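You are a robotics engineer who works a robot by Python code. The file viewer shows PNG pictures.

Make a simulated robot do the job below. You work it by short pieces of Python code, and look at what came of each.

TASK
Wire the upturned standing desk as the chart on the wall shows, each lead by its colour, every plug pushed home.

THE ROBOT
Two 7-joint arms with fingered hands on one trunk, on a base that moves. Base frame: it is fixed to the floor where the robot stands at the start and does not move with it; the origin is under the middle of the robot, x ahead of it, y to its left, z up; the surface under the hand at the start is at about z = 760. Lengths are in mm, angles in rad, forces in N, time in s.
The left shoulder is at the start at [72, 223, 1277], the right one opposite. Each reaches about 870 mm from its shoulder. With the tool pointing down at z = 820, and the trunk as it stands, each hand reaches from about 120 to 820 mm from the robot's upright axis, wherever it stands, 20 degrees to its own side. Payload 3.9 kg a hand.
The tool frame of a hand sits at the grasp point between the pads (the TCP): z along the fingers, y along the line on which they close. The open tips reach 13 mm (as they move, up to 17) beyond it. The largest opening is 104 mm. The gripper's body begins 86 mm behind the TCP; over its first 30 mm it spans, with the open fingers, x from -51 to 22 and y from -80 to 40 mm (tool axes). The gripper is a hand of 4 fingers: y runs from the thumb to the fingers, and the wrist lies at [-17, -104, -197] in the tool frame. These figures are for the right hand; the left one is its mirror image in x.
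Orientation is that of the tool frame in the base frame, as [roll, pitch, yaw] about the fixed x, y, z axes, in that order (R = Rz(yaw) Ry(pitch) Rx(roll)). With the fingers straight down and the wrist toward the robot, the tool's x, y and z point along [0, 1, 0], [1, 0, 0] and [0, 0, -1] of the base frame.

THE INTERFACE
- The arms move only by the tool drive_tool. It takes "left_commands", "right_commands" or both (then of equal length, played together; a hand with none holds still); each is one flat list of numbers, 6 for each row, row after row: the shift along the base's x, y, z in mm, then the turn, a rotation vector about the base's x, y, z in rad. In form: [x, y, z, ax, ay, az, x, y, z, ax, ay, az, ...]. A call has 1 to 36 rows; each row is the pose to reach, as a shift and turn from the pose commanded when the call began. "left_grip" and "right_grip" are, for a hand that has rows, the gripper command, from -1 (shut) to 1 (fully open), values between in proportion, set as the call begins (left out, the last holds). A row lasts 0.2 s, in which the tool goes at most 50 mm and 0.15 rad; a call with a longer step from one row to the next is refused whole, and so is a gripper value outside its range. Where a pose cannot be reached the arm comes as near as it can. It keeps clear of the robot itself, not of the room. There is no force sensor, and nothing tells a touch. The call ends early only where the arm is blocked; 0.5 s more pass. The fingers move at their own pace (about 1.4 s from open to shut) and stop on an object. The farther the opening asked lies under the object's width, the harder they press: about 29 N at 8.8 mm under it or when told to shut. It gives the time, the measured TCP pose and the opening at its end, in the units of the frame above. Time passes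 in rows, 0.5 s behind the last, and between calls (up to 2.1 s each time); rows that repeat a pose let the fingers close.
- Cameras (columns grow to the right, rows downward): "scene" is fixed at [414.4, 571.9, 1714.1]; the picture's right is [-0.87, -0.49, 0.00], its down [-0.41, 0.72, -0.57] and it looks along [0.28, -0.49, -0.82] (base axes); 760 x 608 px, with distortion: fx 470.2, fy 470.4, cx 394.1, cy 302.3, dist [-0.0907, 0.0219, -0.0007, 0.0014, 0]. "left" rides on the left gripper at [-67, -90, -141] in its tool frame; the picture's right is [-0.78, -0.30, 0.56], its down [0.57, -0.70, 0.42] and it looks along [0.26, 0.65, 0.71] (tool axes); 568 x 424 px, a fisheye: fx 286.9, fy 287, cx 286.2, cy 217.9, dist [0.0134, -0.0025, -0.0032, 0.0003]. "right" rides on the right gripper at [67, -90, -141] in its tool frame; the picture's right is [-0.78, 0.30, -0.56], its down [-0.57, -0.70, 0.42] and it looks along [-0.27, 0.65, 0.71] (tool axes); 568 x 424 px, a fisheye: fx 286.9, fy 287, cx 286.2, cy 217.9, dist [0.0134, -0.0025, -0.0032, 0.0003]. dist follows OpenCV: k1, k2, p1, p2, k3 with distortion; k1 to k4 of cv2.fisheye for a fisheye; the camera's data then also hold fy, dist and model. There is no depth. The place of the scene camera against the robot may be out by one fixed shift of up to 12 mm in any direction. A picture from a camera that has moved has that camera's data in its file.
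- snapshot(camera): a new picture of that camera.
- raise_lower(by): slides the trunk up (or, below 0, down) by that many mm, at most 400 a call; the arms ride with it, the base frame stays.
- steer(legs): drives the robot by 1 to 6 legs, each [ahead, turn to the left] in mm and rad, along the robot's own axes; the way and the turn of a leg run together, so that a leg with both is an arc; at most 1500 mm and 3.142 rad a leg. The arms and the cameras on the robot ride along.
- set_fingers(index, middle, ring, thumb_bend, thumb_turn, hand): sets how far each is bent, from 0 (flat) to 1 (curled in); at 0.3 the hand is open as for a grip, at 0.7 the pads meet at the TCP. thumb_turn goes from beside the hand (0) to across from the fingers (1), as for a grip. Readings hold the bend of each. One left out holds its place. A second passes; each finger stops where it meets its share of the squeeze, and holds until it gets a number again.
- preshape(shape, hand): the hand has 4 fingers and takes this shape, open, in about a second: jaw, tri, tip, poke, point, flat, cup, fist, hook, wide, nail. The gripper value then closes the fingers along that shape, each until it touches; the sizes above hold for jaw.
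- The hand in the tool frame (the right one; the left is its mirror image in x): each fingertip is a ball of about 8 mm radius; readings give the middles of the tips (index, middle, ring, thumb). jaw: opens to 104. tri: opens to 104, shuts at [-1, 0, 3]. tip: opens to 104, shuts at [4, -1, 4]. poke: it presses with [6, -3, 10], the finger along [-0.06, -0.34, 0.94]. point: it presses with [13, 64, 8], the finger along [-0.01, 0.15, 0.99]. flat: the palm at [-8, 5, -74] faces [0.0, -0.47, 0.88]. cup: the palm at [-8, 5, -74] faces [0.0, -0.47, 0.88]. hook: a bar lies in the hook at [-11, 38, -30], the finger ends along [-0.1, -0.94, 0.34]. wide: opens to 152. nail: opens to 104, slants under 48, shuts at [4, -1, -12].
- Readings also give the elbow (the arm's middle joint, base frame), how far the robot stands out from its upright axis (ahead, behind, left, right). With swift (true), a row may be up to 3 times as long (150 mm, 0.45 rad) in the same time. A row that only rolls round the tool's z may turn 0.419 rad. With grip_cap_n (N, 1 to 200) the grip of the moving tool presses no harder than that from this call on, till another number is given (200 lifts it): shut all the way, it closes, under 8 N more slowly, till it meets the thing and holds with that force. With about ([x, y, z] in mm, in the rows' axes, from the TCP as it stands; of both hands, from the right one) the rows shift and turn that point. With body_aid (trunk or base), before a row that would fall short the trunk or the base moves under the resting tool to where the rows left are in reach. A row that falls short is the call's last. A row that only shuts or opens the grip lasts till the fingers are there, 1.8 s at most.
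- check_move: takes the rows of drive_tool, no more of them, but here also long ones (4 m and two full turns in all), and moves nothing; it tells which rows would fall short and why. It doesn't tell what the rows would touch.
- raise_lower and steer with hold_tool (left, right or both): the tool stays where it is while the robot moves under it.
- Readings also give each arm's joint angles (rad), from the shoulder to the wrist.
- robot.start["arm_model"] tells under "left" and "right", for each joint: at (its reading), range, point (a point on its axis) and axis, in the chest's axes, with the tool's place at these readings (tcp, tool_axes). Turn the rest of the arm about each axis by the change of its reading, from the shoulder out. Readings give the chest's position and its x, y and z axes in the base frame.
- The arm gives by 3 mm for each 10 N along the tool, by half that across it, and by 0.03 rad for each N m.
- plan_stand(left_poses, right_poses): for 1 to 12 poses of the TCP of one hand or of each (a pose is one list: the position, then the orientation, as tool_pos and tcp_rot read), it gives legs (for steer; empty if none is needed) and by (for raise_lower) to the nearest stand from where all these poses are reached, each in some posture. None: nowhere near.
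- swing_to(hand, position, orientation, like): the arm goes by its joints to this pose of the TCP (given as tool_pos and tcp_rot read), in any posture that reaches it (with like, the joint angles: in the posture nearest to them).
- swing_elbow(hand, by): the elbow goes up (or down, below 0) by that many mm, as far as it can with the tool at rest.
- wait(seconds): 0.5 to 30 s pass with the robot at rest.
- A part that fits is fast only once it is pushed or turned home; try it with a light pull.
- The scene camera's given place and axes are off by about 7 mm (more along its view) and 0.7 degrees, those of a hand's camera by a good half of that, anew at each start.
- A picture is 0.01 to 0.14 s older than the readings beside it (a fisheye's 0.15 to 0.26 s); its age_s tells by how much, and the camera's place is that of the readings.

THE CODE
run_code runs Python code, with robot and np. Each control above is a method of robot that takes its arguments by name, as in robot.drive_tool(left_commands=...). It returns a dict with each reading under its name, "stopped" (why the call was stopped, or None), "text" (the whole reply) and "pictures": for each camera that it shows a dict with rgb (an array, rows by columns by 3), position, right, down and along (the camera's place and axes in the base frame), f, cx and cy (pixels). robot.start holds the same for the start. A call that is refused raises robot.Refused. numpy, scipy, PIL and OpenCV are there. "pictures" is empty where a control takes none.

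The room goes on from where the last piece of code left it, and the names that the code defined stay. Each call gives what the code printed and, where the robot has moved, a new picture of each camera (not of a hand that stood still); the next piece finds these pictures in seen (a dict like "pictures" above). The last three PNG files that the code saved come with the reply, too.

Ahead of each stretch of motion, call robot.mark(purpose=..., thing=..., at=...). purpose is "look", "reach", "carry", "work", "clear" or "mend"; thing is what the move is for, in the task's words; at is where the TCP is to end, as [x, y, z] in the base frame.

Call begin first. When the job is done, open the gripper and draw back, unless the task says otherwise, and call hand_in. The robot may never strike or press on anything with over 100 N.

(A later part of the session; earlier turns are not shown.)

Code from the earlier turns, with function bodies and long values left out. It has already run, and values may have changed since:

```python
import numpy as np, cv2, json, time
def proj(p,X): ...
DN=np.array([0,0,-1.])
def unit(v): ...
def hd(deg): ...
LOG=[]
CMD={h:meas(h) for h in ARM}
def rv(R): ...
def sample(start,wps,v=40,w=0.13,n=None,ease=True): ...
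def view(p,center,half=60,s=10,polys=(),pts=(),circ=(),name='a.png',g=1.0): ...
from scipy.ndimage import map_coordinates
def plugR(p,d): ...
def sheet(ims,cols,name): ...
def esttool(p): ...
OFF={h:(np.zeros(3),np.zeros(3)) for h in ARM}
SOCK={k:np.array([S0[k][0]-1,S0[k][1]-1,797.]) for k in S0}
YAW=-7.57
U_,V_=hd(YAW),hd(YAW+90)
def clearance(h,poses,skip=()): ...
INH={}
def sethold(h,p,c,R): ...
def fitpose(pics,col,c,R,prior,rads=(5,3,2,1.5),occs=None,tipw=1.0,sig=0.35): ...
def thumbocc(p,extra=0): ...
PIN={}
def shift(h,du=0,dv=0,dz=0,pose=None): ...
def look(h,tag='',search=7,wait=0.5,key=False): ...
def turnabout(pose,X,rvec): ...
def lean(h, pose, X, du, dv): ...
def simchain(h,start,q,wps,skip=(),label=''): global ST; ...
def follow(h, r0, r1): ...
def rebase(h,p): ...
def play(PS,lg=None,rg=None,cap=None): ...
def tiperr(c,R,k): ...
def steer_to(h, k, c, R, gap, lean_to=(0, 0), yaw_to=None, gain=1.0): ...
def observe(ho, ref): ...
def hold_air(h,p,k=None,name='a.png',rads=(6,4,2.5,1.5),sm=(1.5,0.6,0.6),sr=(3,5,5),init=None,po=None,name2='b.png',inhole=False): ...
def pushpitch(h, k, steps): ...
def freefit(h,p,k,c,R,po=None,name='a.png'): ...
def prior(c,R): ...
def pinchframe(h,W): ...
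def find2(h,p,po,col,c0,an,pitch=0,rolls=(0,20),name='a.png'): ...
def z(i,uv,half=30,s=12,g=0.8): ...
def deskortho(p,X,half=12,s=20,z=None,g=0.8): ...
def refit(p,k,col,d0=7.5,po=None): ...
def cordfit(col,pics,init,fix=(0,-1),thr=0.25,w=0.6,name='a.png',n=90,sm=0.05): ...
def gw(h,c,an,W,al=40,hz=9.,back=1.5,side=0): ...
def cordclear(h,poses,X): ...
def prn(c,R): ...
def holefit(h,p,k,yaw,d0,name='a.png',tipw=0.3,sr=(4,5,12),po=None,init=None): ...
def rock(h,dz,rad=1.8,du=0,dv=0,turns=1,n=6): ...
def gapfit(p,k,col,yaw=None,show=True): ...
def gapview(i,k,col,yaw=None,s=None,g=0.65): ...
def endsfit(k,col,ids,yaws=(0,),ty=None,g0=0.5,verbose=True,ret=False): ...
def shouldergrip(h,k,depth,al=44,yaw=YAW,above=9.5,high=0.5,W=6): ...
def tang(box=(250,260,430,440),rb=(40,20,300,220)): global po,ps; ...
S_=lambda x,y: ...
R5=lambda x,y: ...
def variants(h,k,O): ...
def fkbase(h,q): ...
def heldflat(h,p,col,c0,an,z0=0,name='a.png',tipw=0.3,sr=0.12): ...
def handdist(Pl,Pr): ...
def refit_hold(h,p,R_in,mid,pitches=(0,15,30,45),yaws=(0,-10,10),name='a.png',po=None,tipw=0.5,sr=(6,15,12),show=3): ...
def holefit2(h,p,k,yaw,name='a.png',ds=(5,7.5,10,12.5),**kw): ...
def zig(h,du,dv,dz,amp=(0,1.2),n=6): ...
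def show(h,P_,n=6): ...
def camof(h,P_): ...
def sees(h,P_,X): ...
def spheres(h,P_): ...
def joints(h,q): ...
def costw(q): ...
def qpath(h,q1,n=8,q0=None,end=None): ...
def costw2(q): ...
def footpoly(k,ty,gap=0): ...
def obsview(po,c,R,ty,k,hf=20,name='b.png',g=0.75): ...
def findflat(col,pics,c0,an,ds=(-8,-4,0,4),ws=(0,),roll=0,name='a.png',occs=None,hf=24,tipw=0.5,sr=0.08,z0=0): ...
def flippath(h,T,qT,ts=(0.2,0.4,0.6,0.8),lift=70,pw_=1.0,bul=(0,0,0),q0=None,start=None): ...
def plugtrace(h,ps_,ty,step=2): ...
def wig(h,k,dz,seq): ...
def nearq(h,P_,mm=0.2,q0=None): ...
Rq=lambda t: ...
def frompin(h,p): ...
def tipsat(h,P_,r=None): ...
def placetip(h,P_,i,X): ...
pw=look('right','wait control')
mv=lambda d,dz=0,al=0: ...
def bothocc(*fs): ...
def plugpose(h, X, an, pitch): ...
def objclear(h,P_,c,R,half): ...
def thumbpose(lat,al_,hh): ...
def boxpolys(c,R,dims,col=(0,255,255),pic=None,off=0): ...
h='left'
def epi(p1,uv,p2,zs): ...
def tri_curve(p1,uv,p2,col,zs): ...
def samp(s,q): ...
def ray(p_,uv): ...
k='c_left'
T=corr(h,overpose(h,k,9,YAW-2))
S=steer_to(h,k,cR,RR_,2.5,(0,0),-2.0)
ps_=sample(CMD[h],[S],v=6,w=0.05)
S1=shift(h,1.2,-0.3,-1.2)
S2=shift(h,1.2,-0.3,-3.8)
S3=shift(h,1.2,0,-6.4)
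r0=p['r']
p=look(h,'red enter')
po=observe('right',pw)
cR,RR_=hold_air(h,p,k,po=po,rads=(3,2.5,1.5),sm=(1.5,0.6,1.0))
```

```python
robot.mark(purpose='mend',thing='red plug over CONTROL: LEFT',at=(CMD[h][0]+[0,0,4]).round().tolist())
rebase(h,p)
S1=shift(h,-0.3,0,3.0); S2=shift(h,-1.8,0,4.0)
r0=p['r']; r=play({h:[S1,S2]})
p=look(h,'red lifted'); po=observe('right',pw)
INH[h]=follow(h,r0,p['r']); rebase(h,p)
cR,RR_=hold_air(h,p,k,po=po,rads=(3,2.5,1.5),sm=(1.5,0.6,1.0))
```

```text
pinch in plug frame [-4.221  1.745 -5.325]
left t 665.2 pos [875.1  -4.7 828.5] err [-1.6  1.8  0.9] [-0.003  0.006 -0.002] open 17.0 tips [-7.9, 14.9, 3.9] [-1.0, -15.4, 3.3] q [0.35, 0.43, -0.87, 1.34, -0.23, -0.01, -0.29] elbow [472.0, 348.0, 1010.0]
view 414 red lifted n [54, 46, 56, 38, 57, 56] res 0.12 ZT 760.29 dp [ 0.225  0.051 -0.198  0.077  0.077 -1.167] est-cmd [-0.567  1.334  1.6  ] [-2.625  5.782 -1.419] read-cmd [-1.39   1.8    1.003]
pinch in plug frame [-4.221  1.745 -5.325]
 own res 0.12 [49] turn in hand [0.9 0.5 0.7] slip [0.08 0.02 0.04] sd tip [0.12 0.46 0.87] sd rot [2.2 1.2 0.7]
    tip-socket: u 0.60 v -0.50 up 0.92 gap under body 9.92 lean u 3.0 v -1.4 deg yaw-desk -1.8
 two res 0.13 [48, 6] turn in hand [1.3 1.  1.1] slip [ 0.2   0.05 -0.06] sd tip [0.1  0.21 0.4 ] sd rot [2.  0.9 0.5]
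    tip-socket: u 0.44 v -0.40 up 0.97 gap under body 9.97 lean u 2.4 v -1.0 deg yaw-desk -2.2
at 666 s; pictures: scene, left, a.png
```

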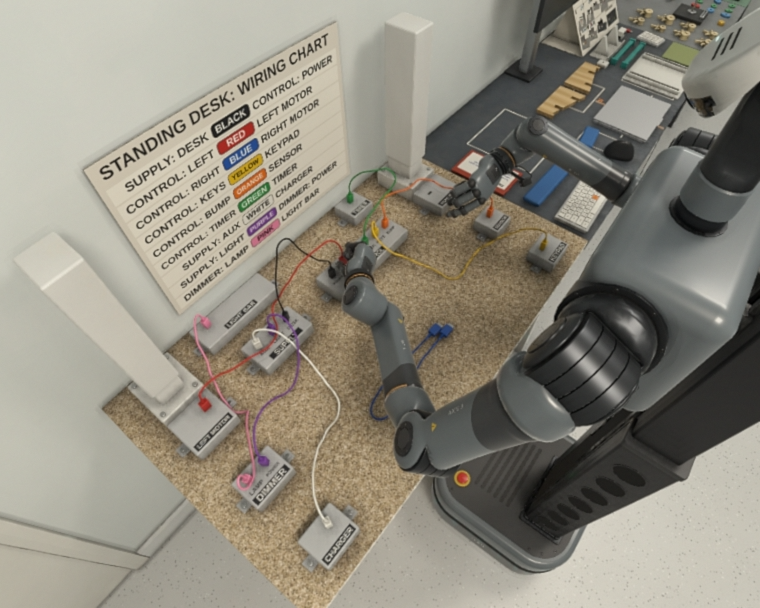

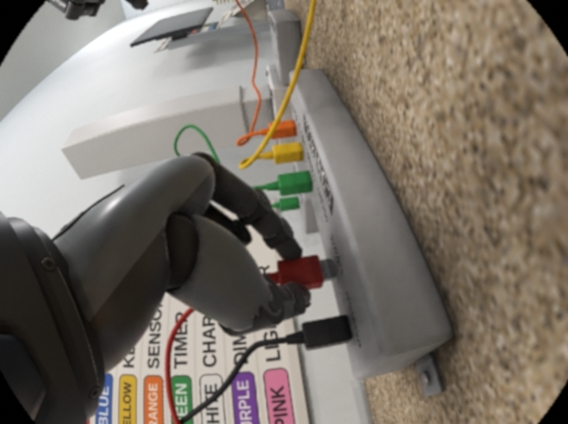

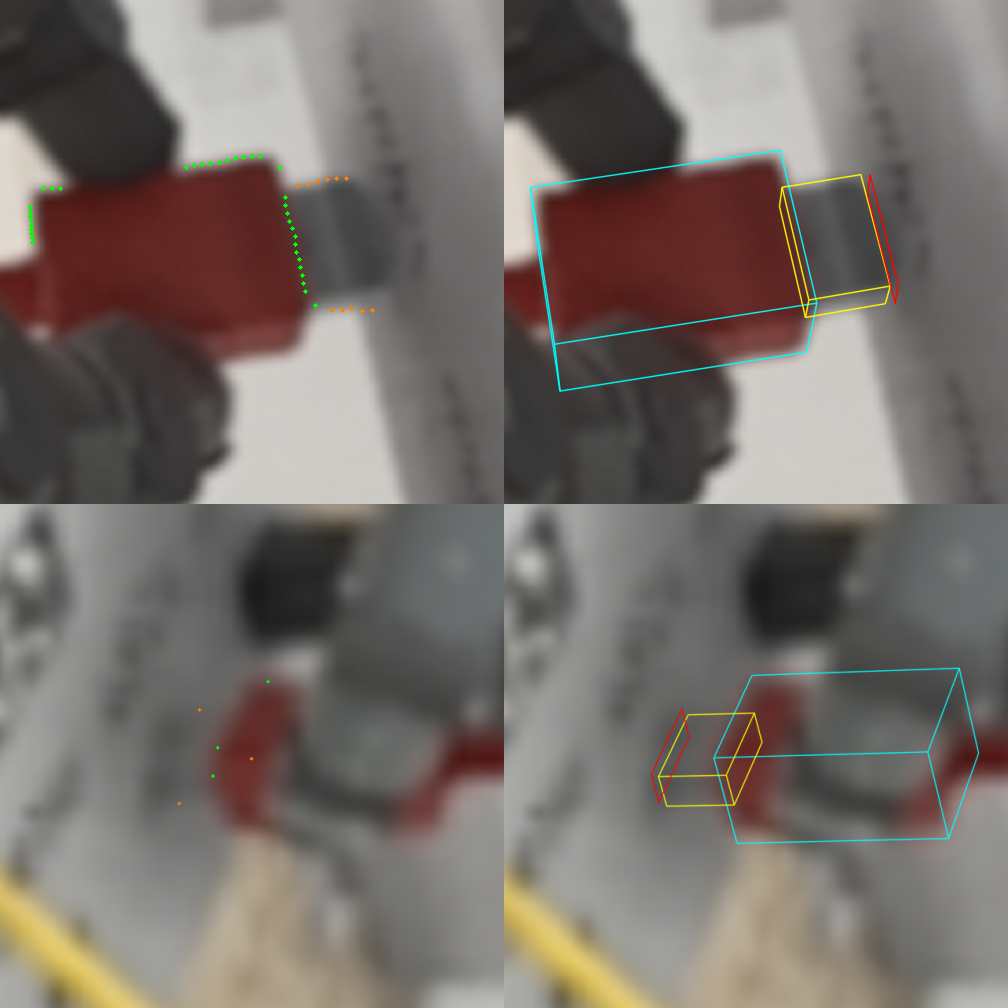

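```python
rebase(h,p)
seq=[(-0.4,0.4,-0.9),(-0.4,0.4,-1.6),(-1.2,0.6,-2.0),(0.3,0.2,-2.3),(-0.4,1.1,-2.6),(-0.4,0.3,-3.0)]
robot.mark(purpose='work',thing='push red plug into CONTROL: LEFT',at=(CMD[h][0]-[0,0,10]).round().tolist())
r0=p['r']; r=play({h:[shift(h,*s) for s in seq]})
p=look(h,'red enter2'); po=observe('right',pw)
INH[h]=follow(h,r0,p['r']); rebase(h,p)
cR,RR_=hold_air(h,p,k,po=po,rads=(3,2.5,1.5),sm=(1.5,0.6,1.0))
```

```text
pinch in plug frame [-4.021  1.794 -5.387]
left t 667.4 pos [876.2  -5.1 826.1] err [-0.1  1.   1.5] [-0.003  0.004 -0.002] open 17.1 tips [-7.9, 14.9, 3.9] [0.1, -15.1, 1.6] q [0.34, 0.42, -0.86, 1.33, -0.24, 0.0, -0.3] elbow [467.0, 347.0, 1007.0]
view 416 red enter2 n [59, 45, 38, 66, 57, 59] res 0.12 ZT 760.29 dp [-0.161  0.673 -0.554  0.148 -1.922  0.395] est-cmd [-0.718  0.785  1.856] [-4.076  5.797 -2.437] read-cmd [-0.233  0.65   1.203]
pinch in plug frame [-4.021  1.794 -5.387]
 own res 0.12 [40] turn in hand [-0.6 -0.4 -1.6] slip [ 0.05  0.03 -0.29] sd tip [0.17 0.71 1.33] sd rot [2.3 2.6 1.4]
    tip-socket: u 0.21 v 0.30 up -0.50 gap under body 8.50 lean u 3.1 v 2.1 deg yaw-desk -0.3
 two res 0.13 [44, 6] turn in hand [ 0.3 -2.9 -2.9] slip [-0.37 -0.18 -0.1 ] sd tip [0.1  0.28 0.51] sd rot [2.2 0.9 0.6]
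    tip-socket: u 1.16 v -0.22 up -0.58 gap under body 8.42 lean u 5.6 v 0.8 deg yaw-desk -1.3
at 668 s; pictures: scene, a.png
```

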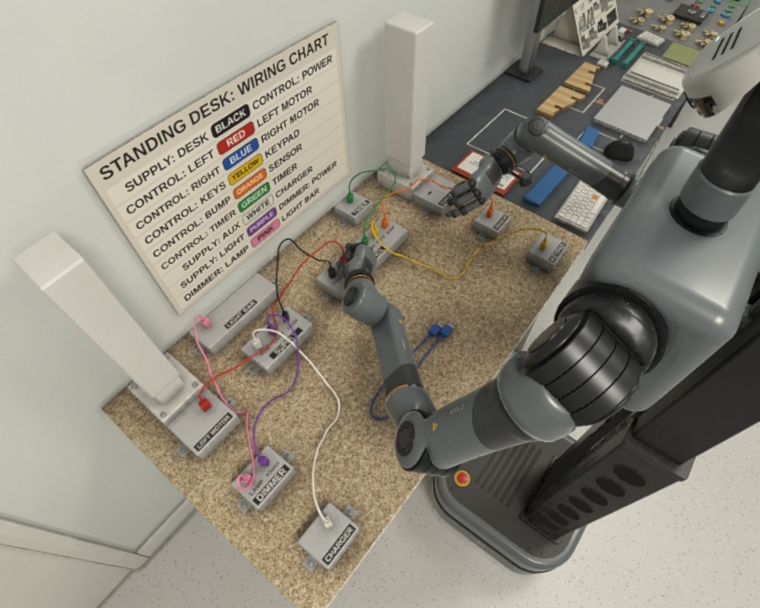

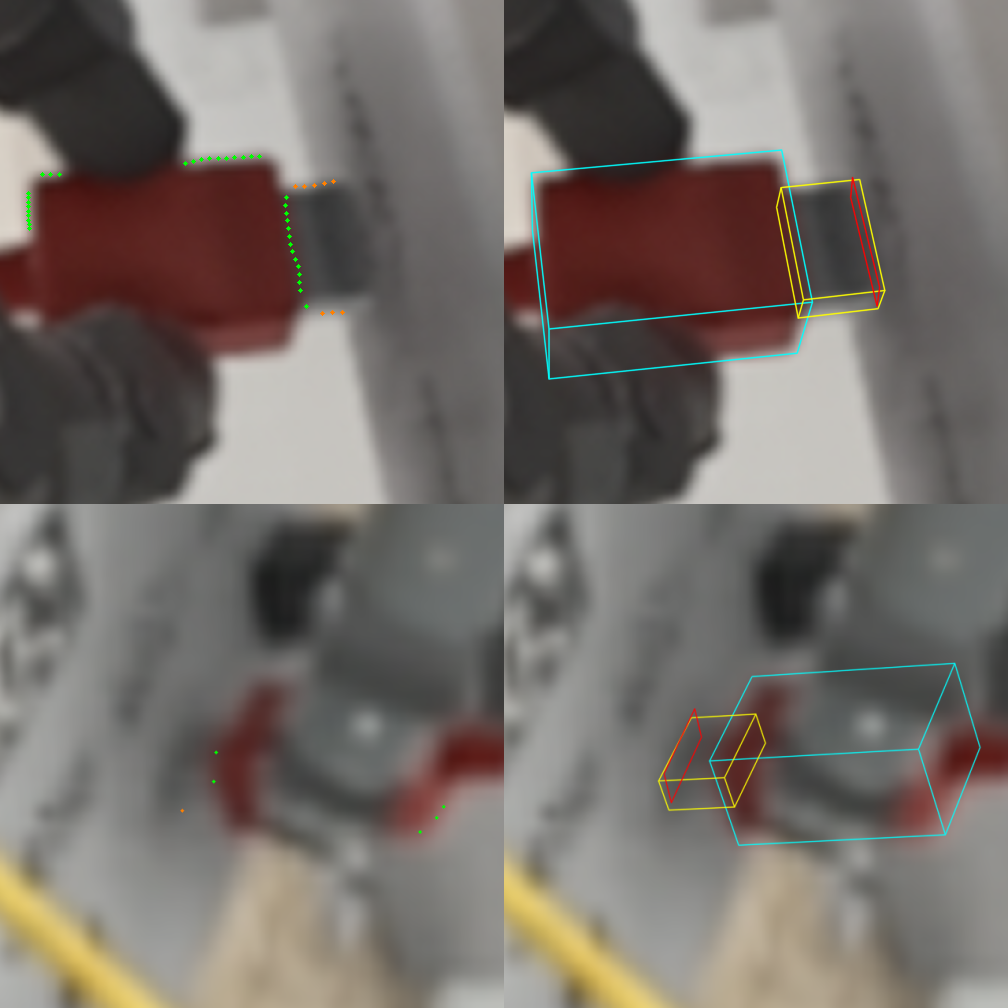

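```python
for q in LOG:
    if q['cam']=='left' and np.linalg.norm(np.array(q['r']['left_tool_pos'])-SOCK['lmotor'])<60: 
        t_,R_=esttool(q); print(q['id'],q['tag'],(t_-SOCK['lmotor']).round(1),'tool yaw %.1f'%(np.degrees(np.arctan2(R_[1,1],R_[0,1]))-YAW+90))
t_,R_=esttool(p); print('now tool yaw %.1f'%(np.degrees(np.arctan2(R_[1,1],R_[0,1]))-YAW+90))
```

```text
51 over lmotor [-4.4  1.4 37.6] tool yaw -1.3
54 over lmotor [-4.4  1.2 37.6] tool yaw -1.3
56 at lmotor [-4.8  2.8 34.7] tool yaw 2.0
58 in lmotor [-4.9  2.5 31.4] tool yaw 2.9
59 in lmotor [-4.7  1.9 31.9] tool yaw 2.9
61 in lmotor [-5.8  2.9 29.2] tool yaw 3.7
62 in lmotor [-4.6  3.3 18.2] tool yaw 3.7
64 regrip lmotor [-0.3  4.8 23.8] tool yaw 4.1
65 state [ 0.7  5.9 24.2] tool yaw 4.0
68 even lmotor [-0.6  2.2 24.2] tool yaw 4.0
69 press lmotor [ 1.   5.6 23.6] tool yaw 3.8
70 press lmotor [ 0.9  6.3 23.1] tool yaw 3.8
71 pull lmotor [ 0.7  7.6 25.1] tool yaw 3.8
72 pull lmotor [ 1.1  7.8 25.3] tool yaw 3.8
74 press lmotor [ 0.8  8.5 22.6] tool yaw 3.8
now tool yaw 1.8
at 668 s; pictures: none, as the robot has not moved
```

```python
for i in (69,70,71,74):
    try: endsfit('lmotor','red',[i],yaws=(0,),verbose=False)
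    except Exception as e: print(i,e)
def freefit(q,c,R,sr=(10,6,6)):
    R0=R.copy(); c0=c.copy()
    pri=lambda c,R: np.r_[(c-c0)/1.5,rv(R0.T@R)/np.radians(sr)]
    return fitpose([q],'red',c,R,pri,rads=(3,2.5,2,1.5),occs=[thumbocc(q)],tipw=0.5)
ims=[]
for i in (56,58,61,69,74):
    q=LOG[i]; best=None
    for g_ in (0,3,6,9,12):
        try: (c,R),inf=freefit(q,SOCK['lmotor']+[0,0,13.75+g_],plugR(DN,hd(YAW)))
        except Exception: continue
        s=inf['res']/sum(inf['n'])**2
        if best is None or s<best[0]: best=(s,c,R,inf)
    _,c,R,inf=best; print(i,tiperr(c,R,'lmotor'),inf['n'],inf['res'])
    ims.append(view(q,c+R[:,0]*6,32,6,name=None,g=0.7)[0])
ims.append(view(p,cR+RR_[:,0]*6,32,6,name=None,g=0.7)[0])
sheet(ims,3,'a.png')
```

```text
lmotor centre h 15.59 gap 1.84 yaw 0 lean [-3.   3.6] res 0.13
lmotor centre h 15.35 gap 1.60 yaw -0 lean [-1.6  3.8] res 0.08
lmotor centre h 15.52 gap 1.77 yaw 1 lean [-0.1 -1.1] res 0.09
lmotor centre h 15.28 gap 1.53 yaw -0 lean [-0.  -0.7] res 0.08
56 (array([-2.273,  0.017,  1.282]), array([-4.689, -0.25 ]), np.float64(-1.9783525842739849)) [58] 0.09455715461795257
58 (array([-0.137,  2.25 , -0.201]), array([-1.853,  5.64 ]), np.float64(0.2753562116171029)) [52] 0.08803330070152039
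61 (array([ 0.058, -1.333, -1.956]), array([-0.615, -1.317]), np.float64(-0.36652987390355385)) [45] 0.09054913852747239
69 (array([ 0.314, -0.205, -6.962]), array([-2.849,  3.247]), np.float64(1.2881099008921133)) [41] 0.12678657769579846
74 (array([ 1.395, -1.072, -7.216]), array([ 1.554, -2.073]), np.float64(3.6582367519313768)) [40] 0.09361404268629876
at 668 s; pictures: a.png
```

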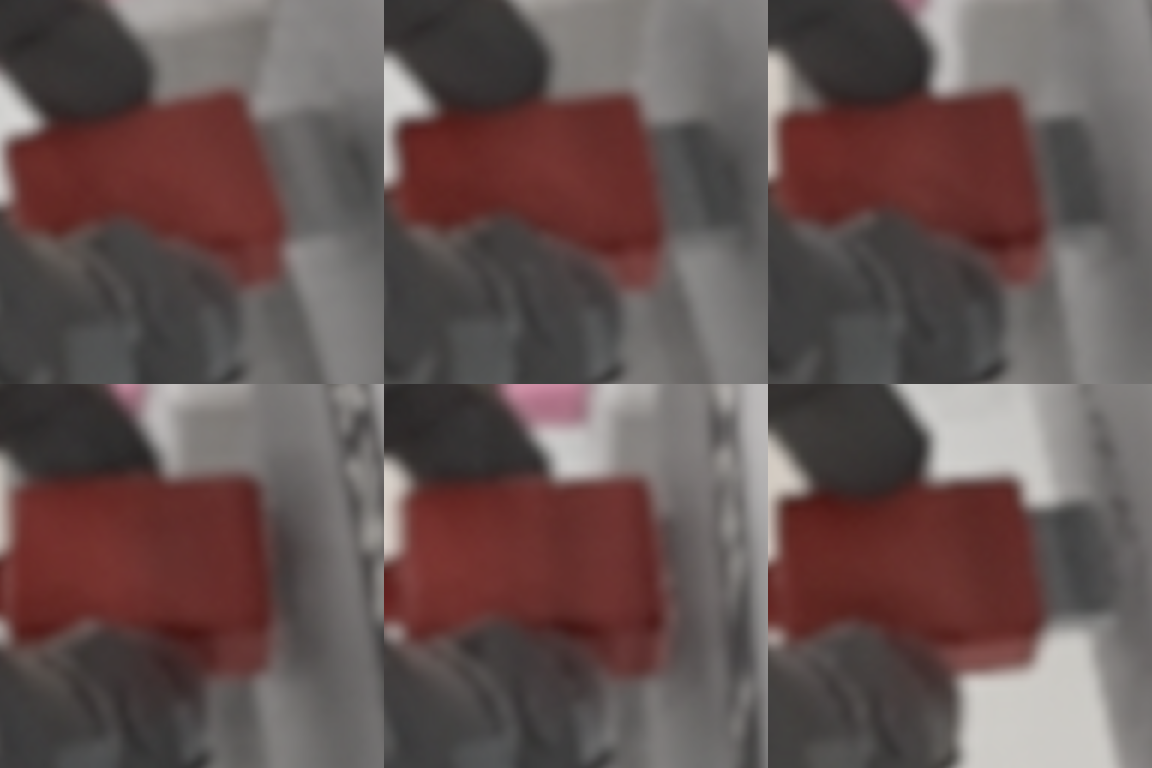

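```python
import matplotlib; 
from scipy.ndimage import map_coordinates
def faceprof(q,c,R,xs=(7,8,9,10,11)):
    # profile across the plug, along the camera's sideways direction through the plug axis
    a=unit((c-q['position'])*[1,1,0]); s_=np.array([-a[1],a[0],0]); ts=np.arange(-16,16.01,0.1); P=0
    for x in xs:
        uv=proj(q,c+R[:,0]*x+ts[:,None]*s_); P=P+np.stack([map_coordinates(q['rgb'][...,j].astype(float),[uv[:,1],uv[:,0]],order=3) for j in range(3)],1)
    return ts,P/len(xs),np.degrees(np.arctan2(a[1],a[0]))-YAW
import matplotlib.pyplot as plt
fig,ax=plt.subplots(2,1,figsize=(11,10))
def one(q,c,R,lab):
    ts,P,az=faceprof(q,c,R); L=P@[0.3,0.59,0.11]; g=np.gradient(L,ts); ax[0].plot(ts,L,label=lab); 
    gr=np.gradient(P[:,1],ts); e0=ts[ts<-6][np.argmin(gr[ts<-6])]; e2=ts[ts>9][np.argmax(gr[ts>9])]; m=(ts>3)&(ts<8.3); gR=np.gradient(P[:,0],ts); e1=ts[m][np.argmax(gR[m])]; ax[1].plot(ts,gR)
    print(lab,'az %.1f'%az,'edges %.1f %.1f %.1f'%(e0,e1,e2),'front %.1f side %.1f'%(e1-e0,e2-e1),'theta %.1f'%np.degrees(np.arctan2((e2-e1)/12.9,(e1-e0)/18.7)))
for i,g_ in ((61,7),(69,2),(70,1.6),(74,1.5)):
    q=LOG[i]; (c,R),inf=freefit(q,SOCK['lmotor']+[0,0,13.75+g_],plugR(DN,hd(YAW))); one(q,c,R,str(i))
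one(p,cR,RR_,'now'); (c,R),_=freefit(LOG[414],cR+[0,0,1.5],RR_); one(LOG[414],c,R,'414')
ax[0].legend(); plt.savefig('a.png'); plt.close()
```

```text
Traceback (most recent call last):
  File "code490", line 1, in <module>
    import matplotlib;
    ^^^^^^^^^^^^^^^^^
ModuleNotFoundError: No module named 'matplotlib'
at 668 s; pictures: none, as the robot has not moved
```

```python
from scipy.ndimage import map_coordinates
def faceprof(q,c,R,xs=(7,8,9,10,11)):
    a=unit((c-q['position'])*[1,1,0]); s_=np.array([-a[1],a[0],0]); ts=np.arange(-16,16.01,0.1); P=0
    for x in xs:
        uv=proj(q,c+R[:,0]*x+ts[:,None]*s_); P=P+np.stack([map_coordinates(q['rgb'][...,j].astype(float),[uv[:,1],uv[:,0]],order=3) for j in range(3)],1)
    return ts,P/len(xs),np.degrees(np.arctan2(a[1],a[0]))-YAW
def faceyaw(q,c,R,lab='',ch=0,xs=(7,8,9,10,11)):
    ts,P,az=faceprof(q,c,R,xs)
    gr=np.gradient(P[:,1],ts); e0=ts[ts<-6][np.argmin(gr[ts<-6])]; e2=ts[ts>9][np.argmax(gr[ts>9])]; m=(ts>3)&(ts<8.5); gR=np.gradient(P[:,ch],ts); e1=ts[m][np.argmax(gR[m])]
    th=np.degrees(np.arctan2((e2-e1)/12.9,(e1-e0)/18.7))
    print(lab,'az %.1f'%az,'edges %.1f %.1f %.1f'%(e0,e1,e2),'front %.1f side %.1f total %.1f'%(e1-e0,e2-e1,e2-e0),'theta %.1f'%th,'yaw %.1f'%(th+az)); print('    ',np.round(P[170:320:7,ch]).astype(int).tolist())
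for i,g_ in ((61,7),(69,2),(70,1.6),(74,1.5)):
    q=LOG[i]; (c,R),inf=freefit(q,SOCK['lmotor']+[0,0,13.75+g_],plugR(DN,hd(YAW))); faceyaw(q,c,R,str(i))
faceyaw(p,cR,RR_,'now'); (c,R),_=freefit(LOG[414],cR+[0,0,1.5],RR_); faceyaw(LOG[414],c,R,'414')
```

```text
61 az -26.7 edges -10.8 6.8 10.9 front 17.6 side 4.1 total 21.7 theta 18.7 yaw -8.0
     [69, 68, 67, 65, 61, 57, 49, 46, 51, 58, 60, 58, 54, 52, 51, 51, 50, 52, 53, 53, 55, 57]
69 az -28.4 edges -10.8 6.7 10.8 front 17.5 side 4.1 total 21.6 theta 18.8 yaw -9.7
     [71, 71, 71, 71, 69, 66, 62, 59, 60, 62, 62, 62, 62, 63, 65, 66, 63, 60, 59, 59, 59, 60]
70 az -28.5 edges -10.9 6.9 10.9 front 17.8 side 4.0 total 21.8 theta 18.0 yaw -10.5
     [75, 75, 75, 74, 73, 69, 64, 62, 63, 65, 66, 67, 67, 66, 68, 69, 68, 66, 66, 65, 65, 66]
74 az -28.9 edges -10.8 6.6 10.8 front 17.4 side 4.2 total 21.6 theta 19.3 yaw -9.6
     [75, 75, 75, 74, 71, 66, 60, 57, 58, 60, 60, 60, 59, 59, 60, 60, 58, 58, 60, 62, 63, 65]
now az -27.8 edges -10.8 7.5 10.9 front 18.3 side 3.4 total 21.7 theta 15.1 yaw -12.8
     [66, 66, 66, 67, 67, 67, 66, 66, 69, 78, 90, 96, 94, 103, 135, 172, 188, 188, 188, 188, 188, 188]
414 az -27.7 edges -10.7 7.5 10.9 front 18.2 side 3.4 total 21.6 theta 15.2 yaw -12.6
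     [74, 75, 76, 77, 78, 78, 79, 79, 81, 88, 98, 102, 99, 104, 135, 174, 195, 197, 196, 196, 196, 196]
at 668 s; pictures: none, as the robot has not moved
```

```python
rebase(h,p)
X=SOCK[k]+0.5*U_-OFF[h][0]
def st(f,du,dv,dz): return shift(h,du,dv,dz,lean(h,turnabout(CMD[h],X,np.radians([0,0,4*f])),X,-2.5*f,0))
ps_=[st(0.5,-0.2,0,0.5),st(1,-0.3,0,0.2),st(1,-0.9,0.3,-0.6),st(1,0.3,0.3,-1.4),st(1,-0.4,0.9,-2.2),st(1,-0.2,0.6,-3.0)]
r0=p['r']; r=play({h:ps_})
p=look(h,'red enter3'); po=observe('right',pw)
INH[h]=follow(h,r0,p['r']); rebase(h,p)
cR,RR_=hold_air(h,p,k,po=po,rads=(3,2.5,1.5),sm=(1.5,0.6,1.0)); faceyaw(p,cR,RR_)
```

```text
pinch in plug frame [-4.388  1.619 -5.483]
left t 669.6 pos [876.5  -6.4 825.8] err [-0.8 -0.2  3.9] [-0.008  0.003 -0.004] open 17.2 tips [-7.9, 14.9, 3.9] [1.6, -14.5, 1.4] q [0.33, 0.39, -0.84, 1.35, -0.24, -0.09, -0.28] elbow [468.0, 338.0, 1001.0]
view 418 red enter3 n [57, 44, 52, 35, 55, 55] res 0.12 ZT 760.29 dp [-0.198  0.309 -0.439  0.684 -0.715 -0.975] est-cmd [-1.371 -0.065  3.618] [-7.103  1.066 -5.358] read-cmd [-0.907 -0.269  3.783]
pinch in plug frame [-4.388  1.619 -5.483]
 own res 0.09 [44] turn in hand [-0.3 -0.6  1.2] slip [0.73 0.61 0.51] sd tip [0.11 0.44 0.85] sd rot [2.3 1.1 0.6]
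    tip-socket: u 0.49 v 0.33 up -0.67 gap under body 8.33 lean u 3.8 v 3.5 deg yaw-desk 1.6
 two res 0.09 [44, 3] turn in hand [-0.4 -0.8  1.1] slip [0.69 0.67 0.39] sd tip [0.1  0.43 0.81] sd rot [2.3 1.1 0.6]
    tip-socket: u 0.68 v 0.23 up -0.68 gap under body 8.32 lean u 3.9 v 3.4 deg yaw-desk 1.7
 az -24.1 edges -10.8 7.5 10.8 front 18.3 side 3.3 total 21.6 theta 14.6 yaw -9.5
     [65, 65, 65, 66, 66, 66, 64, 63, 66, 76, 90, 96, 94, 101, 135, 171, 184, 184, 183, 183, 183, 183]
at 670 s; pictures: scene, left, a.png
```

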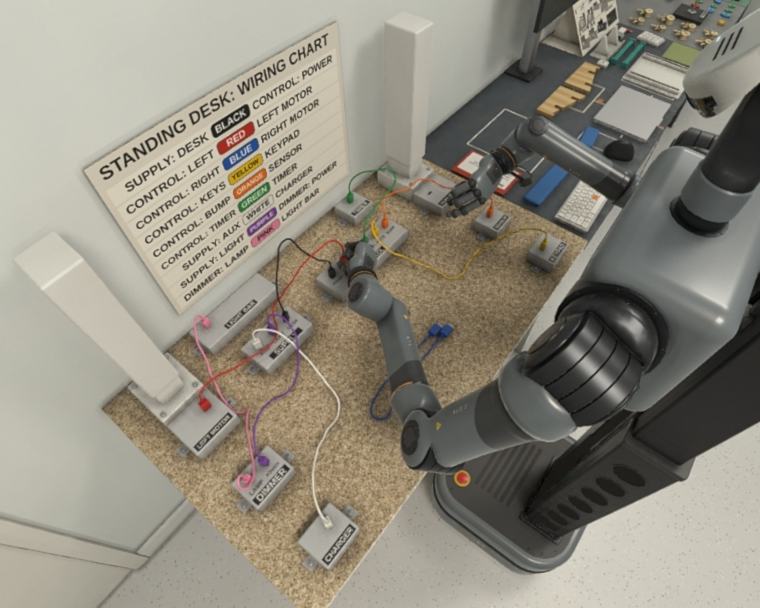

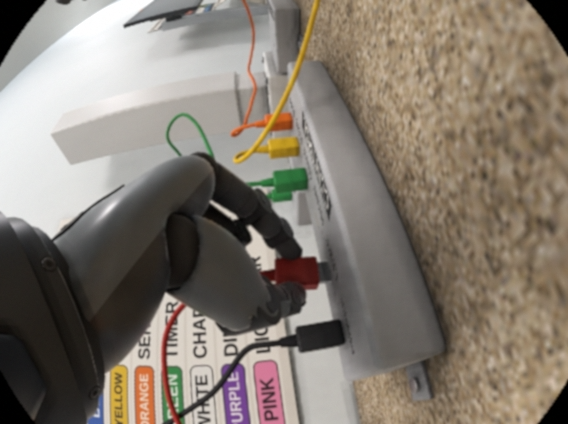

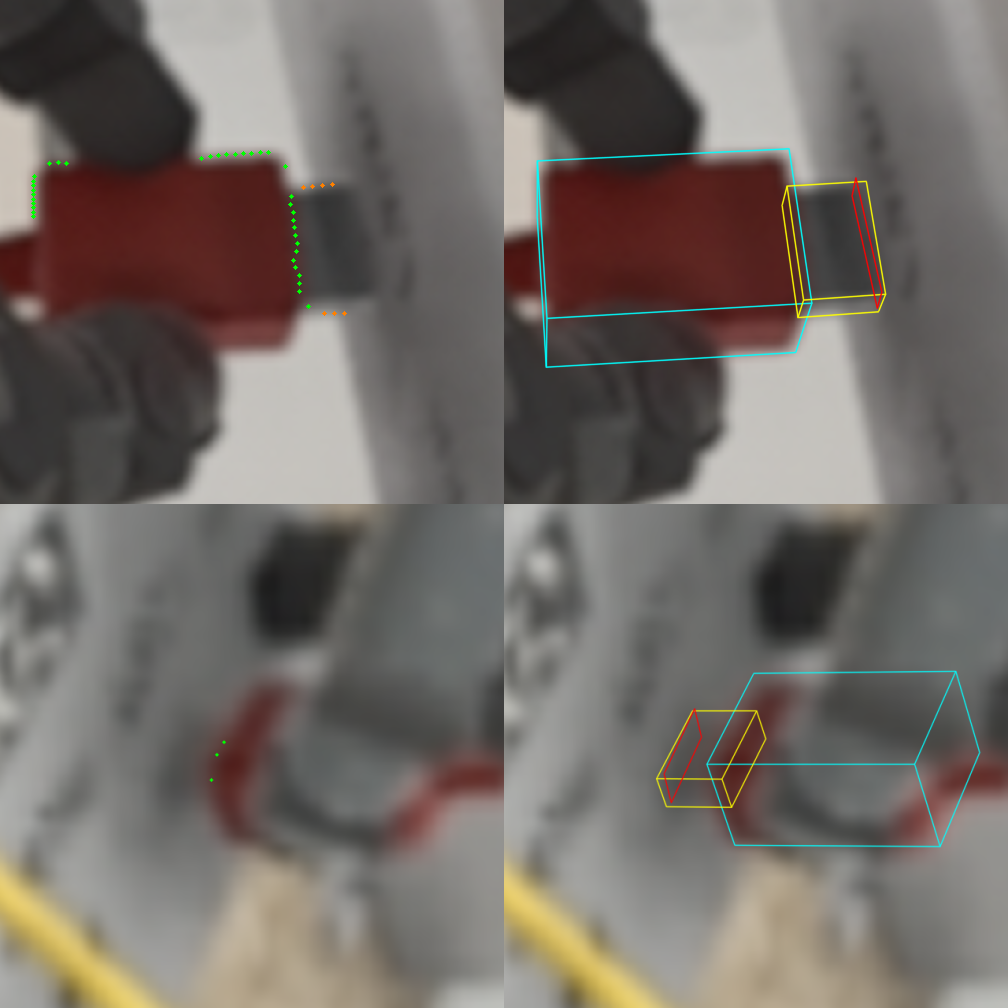

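```python
rebase(h,p)
seq=[(0,-0.5,1.6),(-0.4,-1.3,2.4),(-0.5,-1.9,2.0),(-0.3,-1.6,0.6),(-0.1,-1.2,-0.8)]
r0=p['r']; r=play({h:[shift(h,*s) for s in seq]})
p=look(h,'red enter4'); po=observe('right',pw)
INH[h]=follow(h,r0,p['r']); rebase(h,p)
cR,RR_=hold_air(h,p,k,po=po,rads=(3,2.5,1.5),sm=(1.5,0.6,1.0)); faceyaw(p,cR,RR_)
```

```text
pinch in plug frame [-3.693  2.293 -5.094]
left t 671.5 pos [875.2  -7.7 825.2] err [-1.8 -0.3  4.1] [-0.006  0.    -0.005] open 17.2 tips [-7.9, 14.9, 3.9] [1.6, -14.5, 1.4] q [0.33, 0.38, -0.84, 1.34, -0.24, -0.09, -0.28] elbow [467.0, 339.0, 999.0]
view 420 red enter4 n [56, 44, 55, 34, 58, 60] res 0.12 ZT 760.29 dp [ 0.689 -0.068  0.275 -0.518 -0.262  0.258] est-cmd [-1.291  0.088  3.916] [-4.985  0.692 -4.589] read-cmd [-1.949 -0.593  3.983]
pinch in plug frame [-3.693  2.293 -5.094]
 own res 0.08 [47] turn in hand [-0.8  0.4  0.6] slip [ 0.24 -0.32 -0.34] sd tip [0.1  0.43 0.82] sd rot [2.1 1.1 0.6]
    tip-socket: u 0.79 v -0.08 up -0.95 gap under body 8.05 lean u 3.5 v 4.1 deg yaw-desk 2.5
 two res 0.08 [47, 3] turn in hand [-0.8  0.3  0.6] slip [ 0.23 -0.29 -0.4 ] sd tip [0.1  0.41 0.77] sd rot [2.1 1.  0.6]
    tip-socket: u 0.88 v -0.13 up -0.96 gap under body 8.04 lean u 3.6 v 4.1 deg yaw-desk 2.5
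 az -23.9 edges -10.9 7.6 10.9 front 18.5 side 3.3 total 21.8 theta 14.5 yaw -9.4
     [65, 65, 65, 65, 66, 65, 64, 64, 65, 74, 87, 94, 93, 95, 128, 169, 186, 186, 185, 185, 185, 185]
at 672 s; pictures: scene, a.png
```

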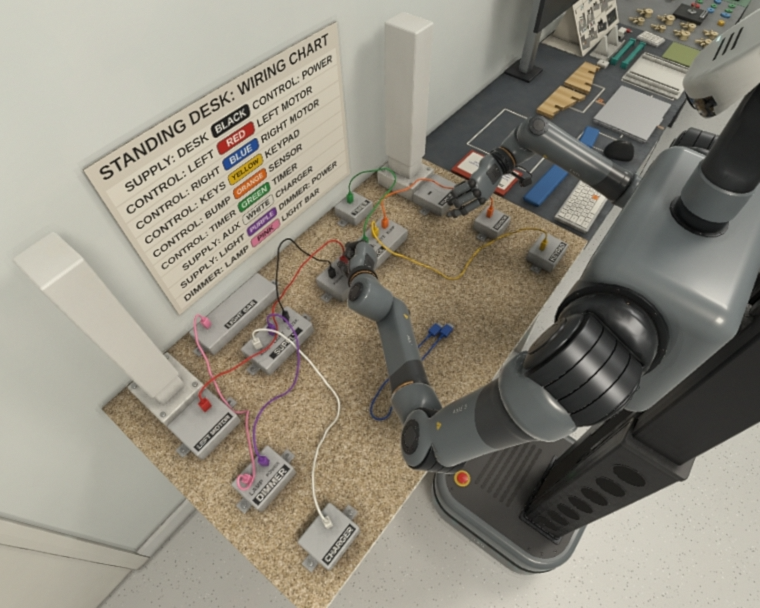

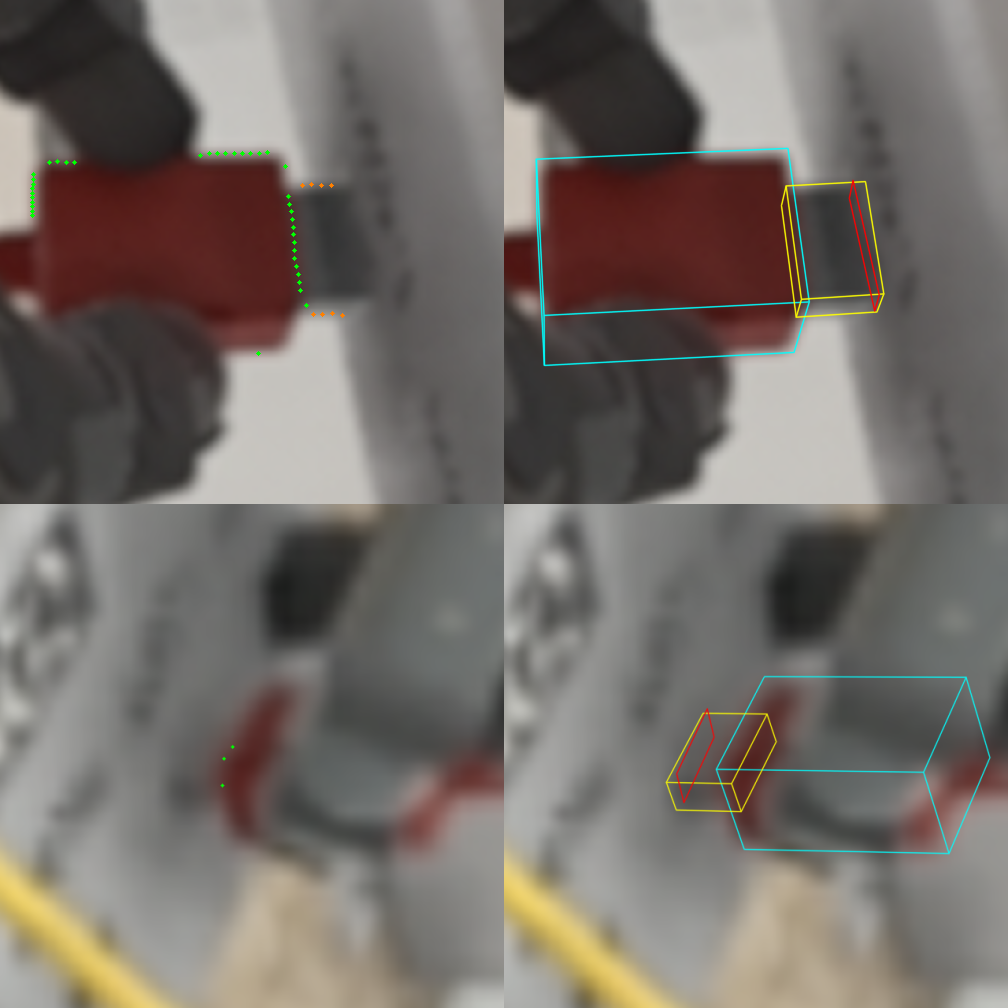

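```python
print([(i,(esttool(LOG[i])[0]-LOG[i]['cmd'][0]).round(1).tolist()) for i in (58,59,61,62,68,69,70,74) if 'cmd' in LOG[i]])
ps_=[shift(h,0.8,1.3,0),shift(h,1.6,2.6,-0.3)]
sv=CMD[h]; CMD[h]=ps_[-1]; ps_+=zig(h,0.3,1.0,2.6,amp=(0.6,0.9),n=4); CMD[h]=sv
r=play({h:ps_},cap=20)
p=look(h,'red push'); po=observe('right',pw)
c2,R2=holefit2(h,p,k,YAW,ds=(1,2.5,4),po=po,name='a.png')
```

```text
[(58, [-1.0, -0.1, 2.1]), (59, [-0.7, 0.0, 0.1]), (61, [-1.4, -0.6, 3.4]), (62, [-0.7, -0.4, 1.4]), (68, [-0.7, 1.4, -1.1]), (69, [-0.3, 0.4, 4.4]), (70, [0.3, -0.8, 7.9]), (74, [-0.3, -0.7, 5.8])]
BAD None
left t 673.7 pos [877.7  -5.7 824.9] err [-1.7 -1.6  6.7] [-0.012  0.001 -0.007] open 16.6 tips [-7.9, 14.9, 3.9] [0.1, -13.4, 1.7] q [0.33, 0.38, -0.84, 1.33, -0.24, -0.07, -0.28] elbow [466.0, 340.0, 998.0]
view 422 red push n [53, 45, 58, 35, 56, 59] res 0.13 ZT 760.29 dp [-0.547  0.094 -0.014  0.152 -0.068 -0.176] est-cmd [-2.497 -1.841  6.175] [-10.987  -0.073  -7.83 ] read-cmd [-1.607 -1.411  6.883]
  422 depth 1.86 off [0.  0.2] lean [-0.5  3.6] yaw 1.6 defl(u,v,z) [-1.4 -1.6  6.9] res 0.10 [37, 3] tips [[-2.1, -12.6, -5.9], [-3.2, 16.9, -5.6]]
at 674 s; pictures: scene, a.png
```

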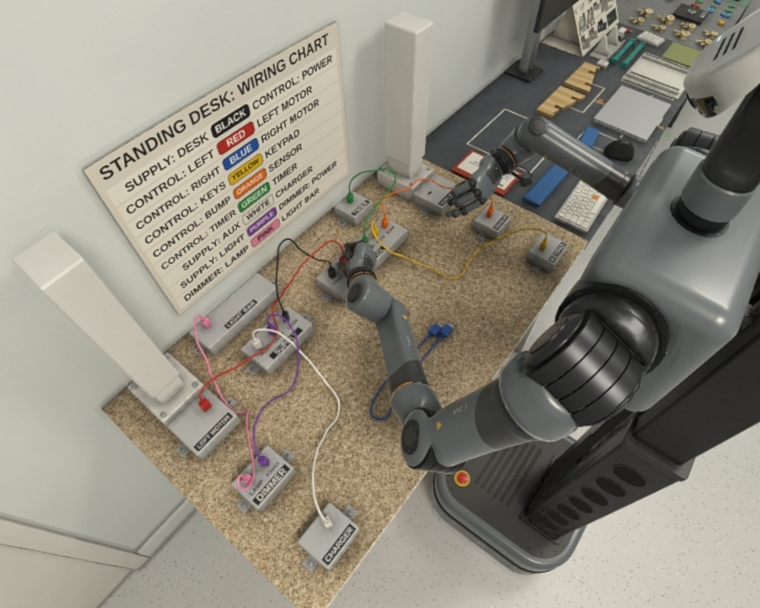

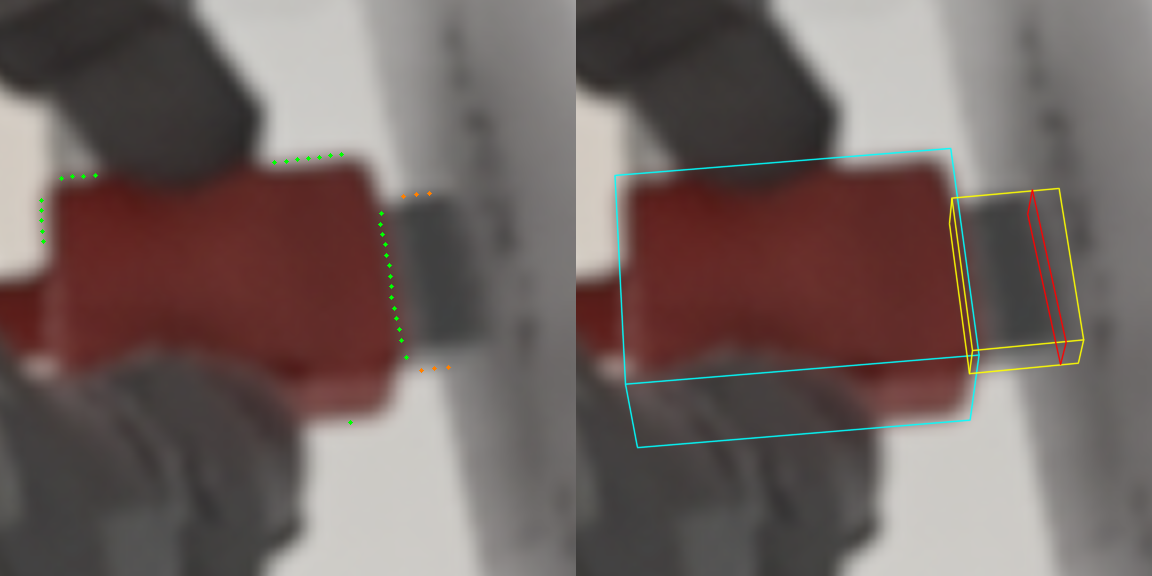

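```python
X=SOCK[k]-(np.array(ST[h+'_tool_pos'])-CMD[h][0])
P1=shift(h,0,0.4,0.8,lean(h,CMD[h],X,0,-2)); P2=shift(h,0,0.8,0.6,lean(h,CMD[h],X,0,-4))
sv=CMD[h]; CMD[h]=P2; ps_=[P1,P2]+zig(h,0,0.6,2.4,amp=(0.7,0.9),n=4); CMD[h]=sv
clearance(h,[shift(h,0,0,-2,P2)])
r=play({h:ps_},cap=21)
p=look(h,'red push2'); po=observe('right',pw)
c2,R2=holefit2(h,p,k,YAW,ds=(2,3.5,5,7),po=po,name='a.png')
```

```text
clear: [('thumbIP', (10.2, 'plug c_power', 0)), ('idxDIP', (16.8, 'control', 0)), ('thumbbase', (27.4, 'control', 0)), ('idxPIP', (28.9, 'control', 0)), ('cam', (37.8, 'desk', 0))]
 ik: maxerr 0.0 0.000 minmargin 0.76 qend [ 0.306  0.355 -0.795  1.29  -0.235  0.003 -0.294] elbow [458. 332. 996.]
BAD None
left t 675.7 pos [877.8  -2.7 822.4] err [-2.1 -2.   6.2] [-0.011 -0.002 -0.006] open 16.5 tips [-7.9, 14.9, 3.9] [0.1, -13.4, 1.7] q [0.3, 0.36, -0.8, 1.31, -0.23, 0.0, -0.29] elbow [460.0, 334.0, 997.0]
view 424 red push2 n [59, 44, 37, 55, 57, 55] res 0.12 ZT 760.29 dp [-0.102 -0.507  0.552  0.158  0.599 -1.183] est-cmd [-2.845 -2.871  6.737] [-12.446  -1.724  -6.382] read-cmd [-2.057 -1.996  6.238]
  424 depth 2.77 off [ 0.  -0.3] lean [-0.7 -1.3] yaw 1.2 defl(u,v,z) [-1.8 -2.2  6.2] res 0.15 [26, 5] tips [[-1.6, -12.3, -6.1], [-3.1, 17.1, -6.0]]
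at 676 s; pictures: scene, left, a.png
```

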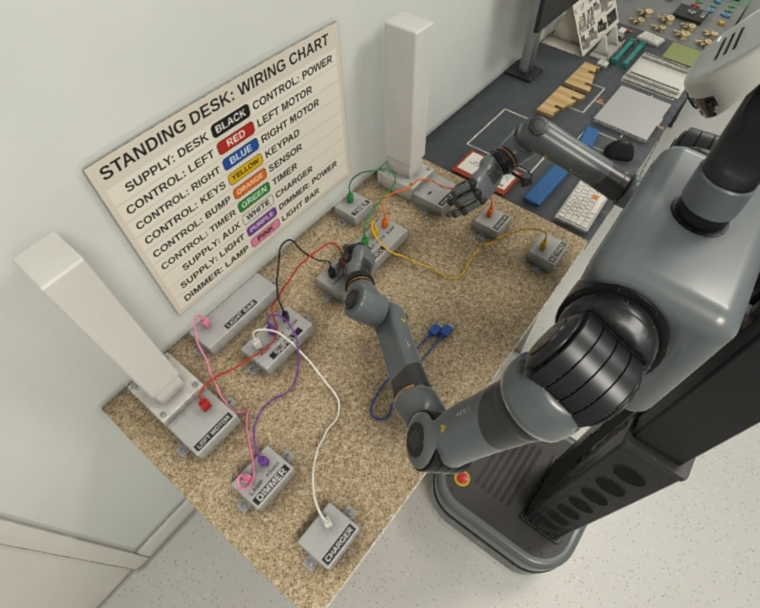

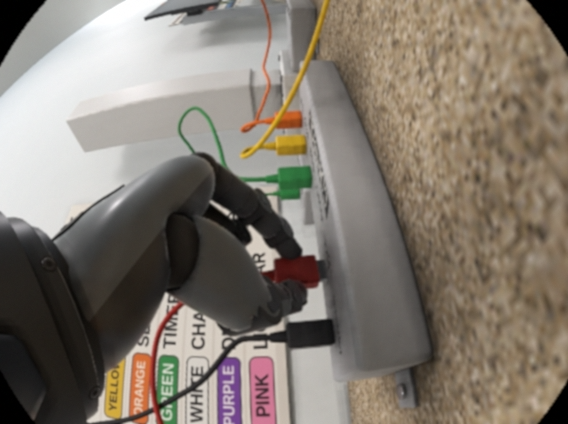

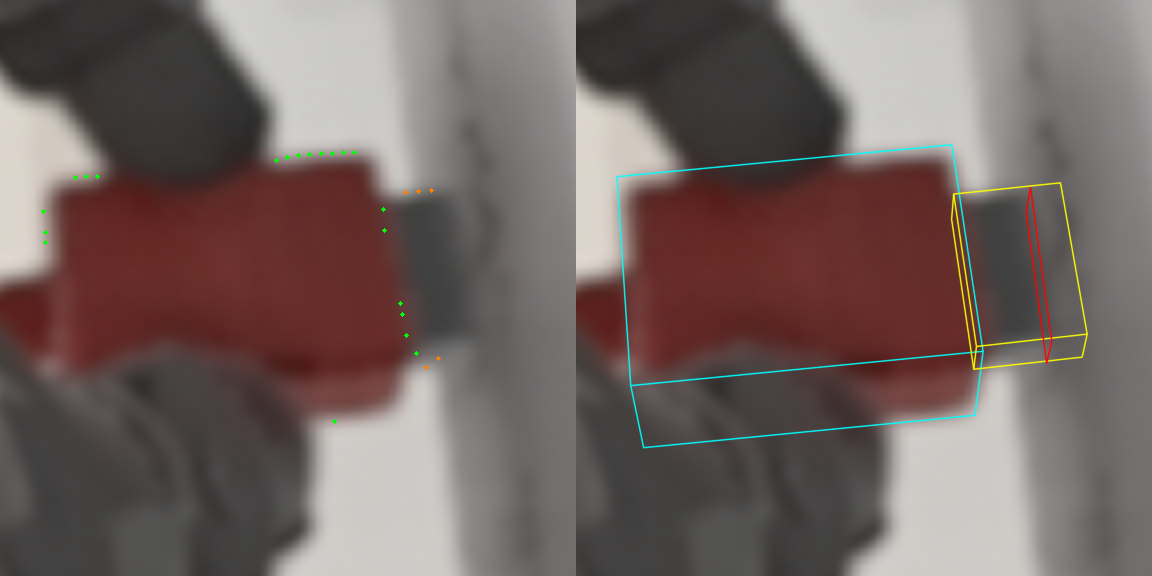

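```python
r=play({h:zig(h,0.2,0.3,3.6,amp=(0.8,0.9),n=6)},cap=22)
p=look(h,'red push3'); po=observe('right',pw)
c2,R2=holefit2(h,p,k,YAW,ds=(4,5,6,7,8),po=po,name='a.png')
```

```text
BAD None
left t 677.7 pos [878.1  -3.2 821.2] err [-2.  -2.8  8.6] [-0.016 -0.005 -0.006] open 16.1 tips [-7.9, 15.9, 4.3] [0.1, -13.4, 1.7] q [0.3, 0.36, -0.79, 1.3, -0.23, 0.01, -0.3] elbow [460.0, 333.0, 996.0]
view 426 red push3 n [57, 45, 36, 58, 60, 59] res 0.12 ZT 760.29 dp [-0.024  0.348 -0.352  0.448  0.869 -1.092] est-cmd [-3.019 -3.108  8.597] [-14.621  -4.105  -6.973] read-cmd [-1.895 -2.767  8.538]
  426 depth 4.12 off [ 0.1 -0.2] lean [ 0.4 -1.2] yaw 2.7 defl(u,v,z) [-1.5 -3.   8.5] res 0.10 [34, 2] tips [[-1.4, -13.2, -5.5], [-2.7, 17.3, -5.1]]
at 678 s; pictures: scene, a.png
```

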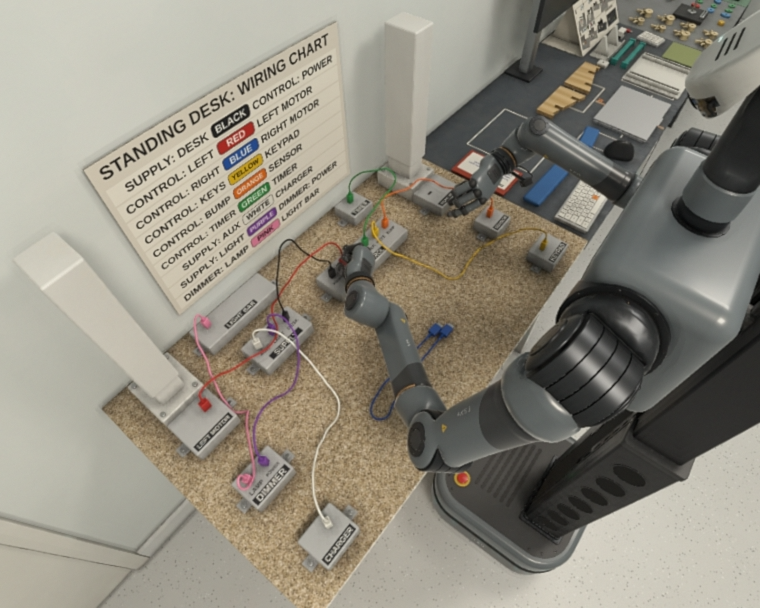

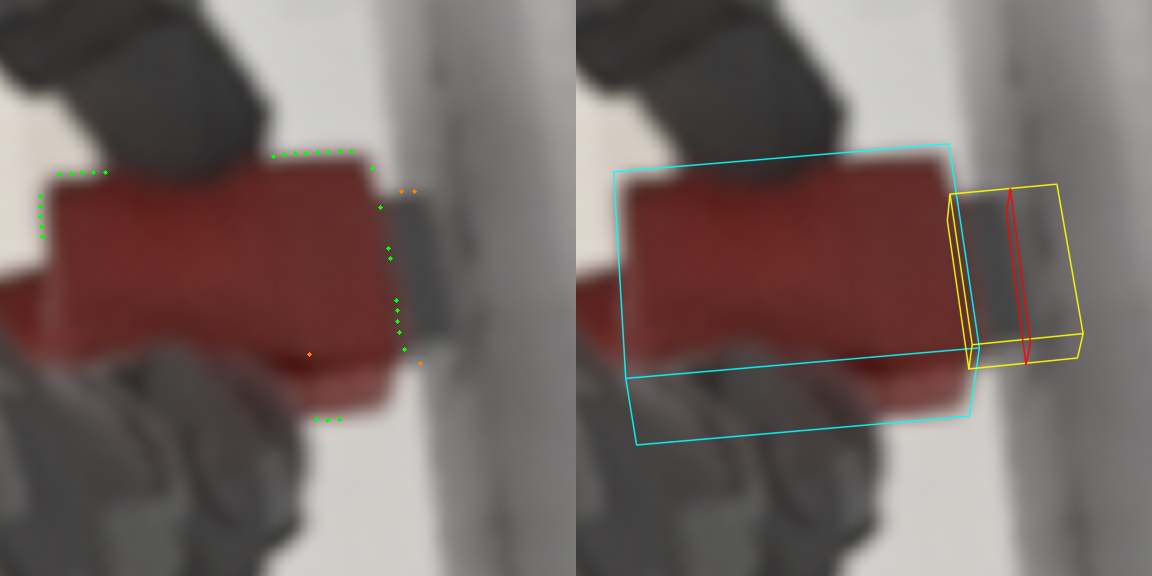

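```python
seq=[(0,-1.6,-0.8),(-0.9,-2.4,-1.5),(0.6,-0.4,0),(-0.6,-2.4,-1.5),(0.8,-0.4,0),(-0.6,-2.2,-1.2),(0,-1.2,-0.8)]
r=play({h:wig(h,k,2.0,seq)},cap=22)
p=look(h,'red push4'); po=observe('right',pw)
c2,R2=holefit2(h,p,k,YAW,ds=(4,5,6,7,8),po=po,name='a.png')
```

```text
BAD None
left t 679.8 pos [877.2  -3.1 821. ] err [-2.8 -1.5 10.4] [-0.013 -0.008 -0.007] open 16.1 tips [-7.7, 15.3, 3.6] [0.1, -13.4, 1.7] q [0.31, 0.36, -0.8, 1.29, -0.23, 0.03, -0.29] elbow [460.0, 335.0, 995.0]
view 428 red push4 n [58, 38, 43, 57, 59, 60] res 0.12 ZT 760.30 dp [-0.006 -0.028 -0.743  0.587 -0.656  0.202] est-cmd [-3.36  -2.326  9.799] [-12.968  -9.2    -6.674] read-cmd [-2.815 -1.538 10.538]
  428 depth 4.74 off [-0.1 -0.3] lean [ 0.4 -0.4] yaw 0.5 defl(u,v,z) [-2.6 -1.9 10.5] res 0.12 [31, 3] tips [[-1.7, -12.7, -6.0], [-2.3, 17.1, -5.7]]
at 680 s; pictures: scene, a.png
```

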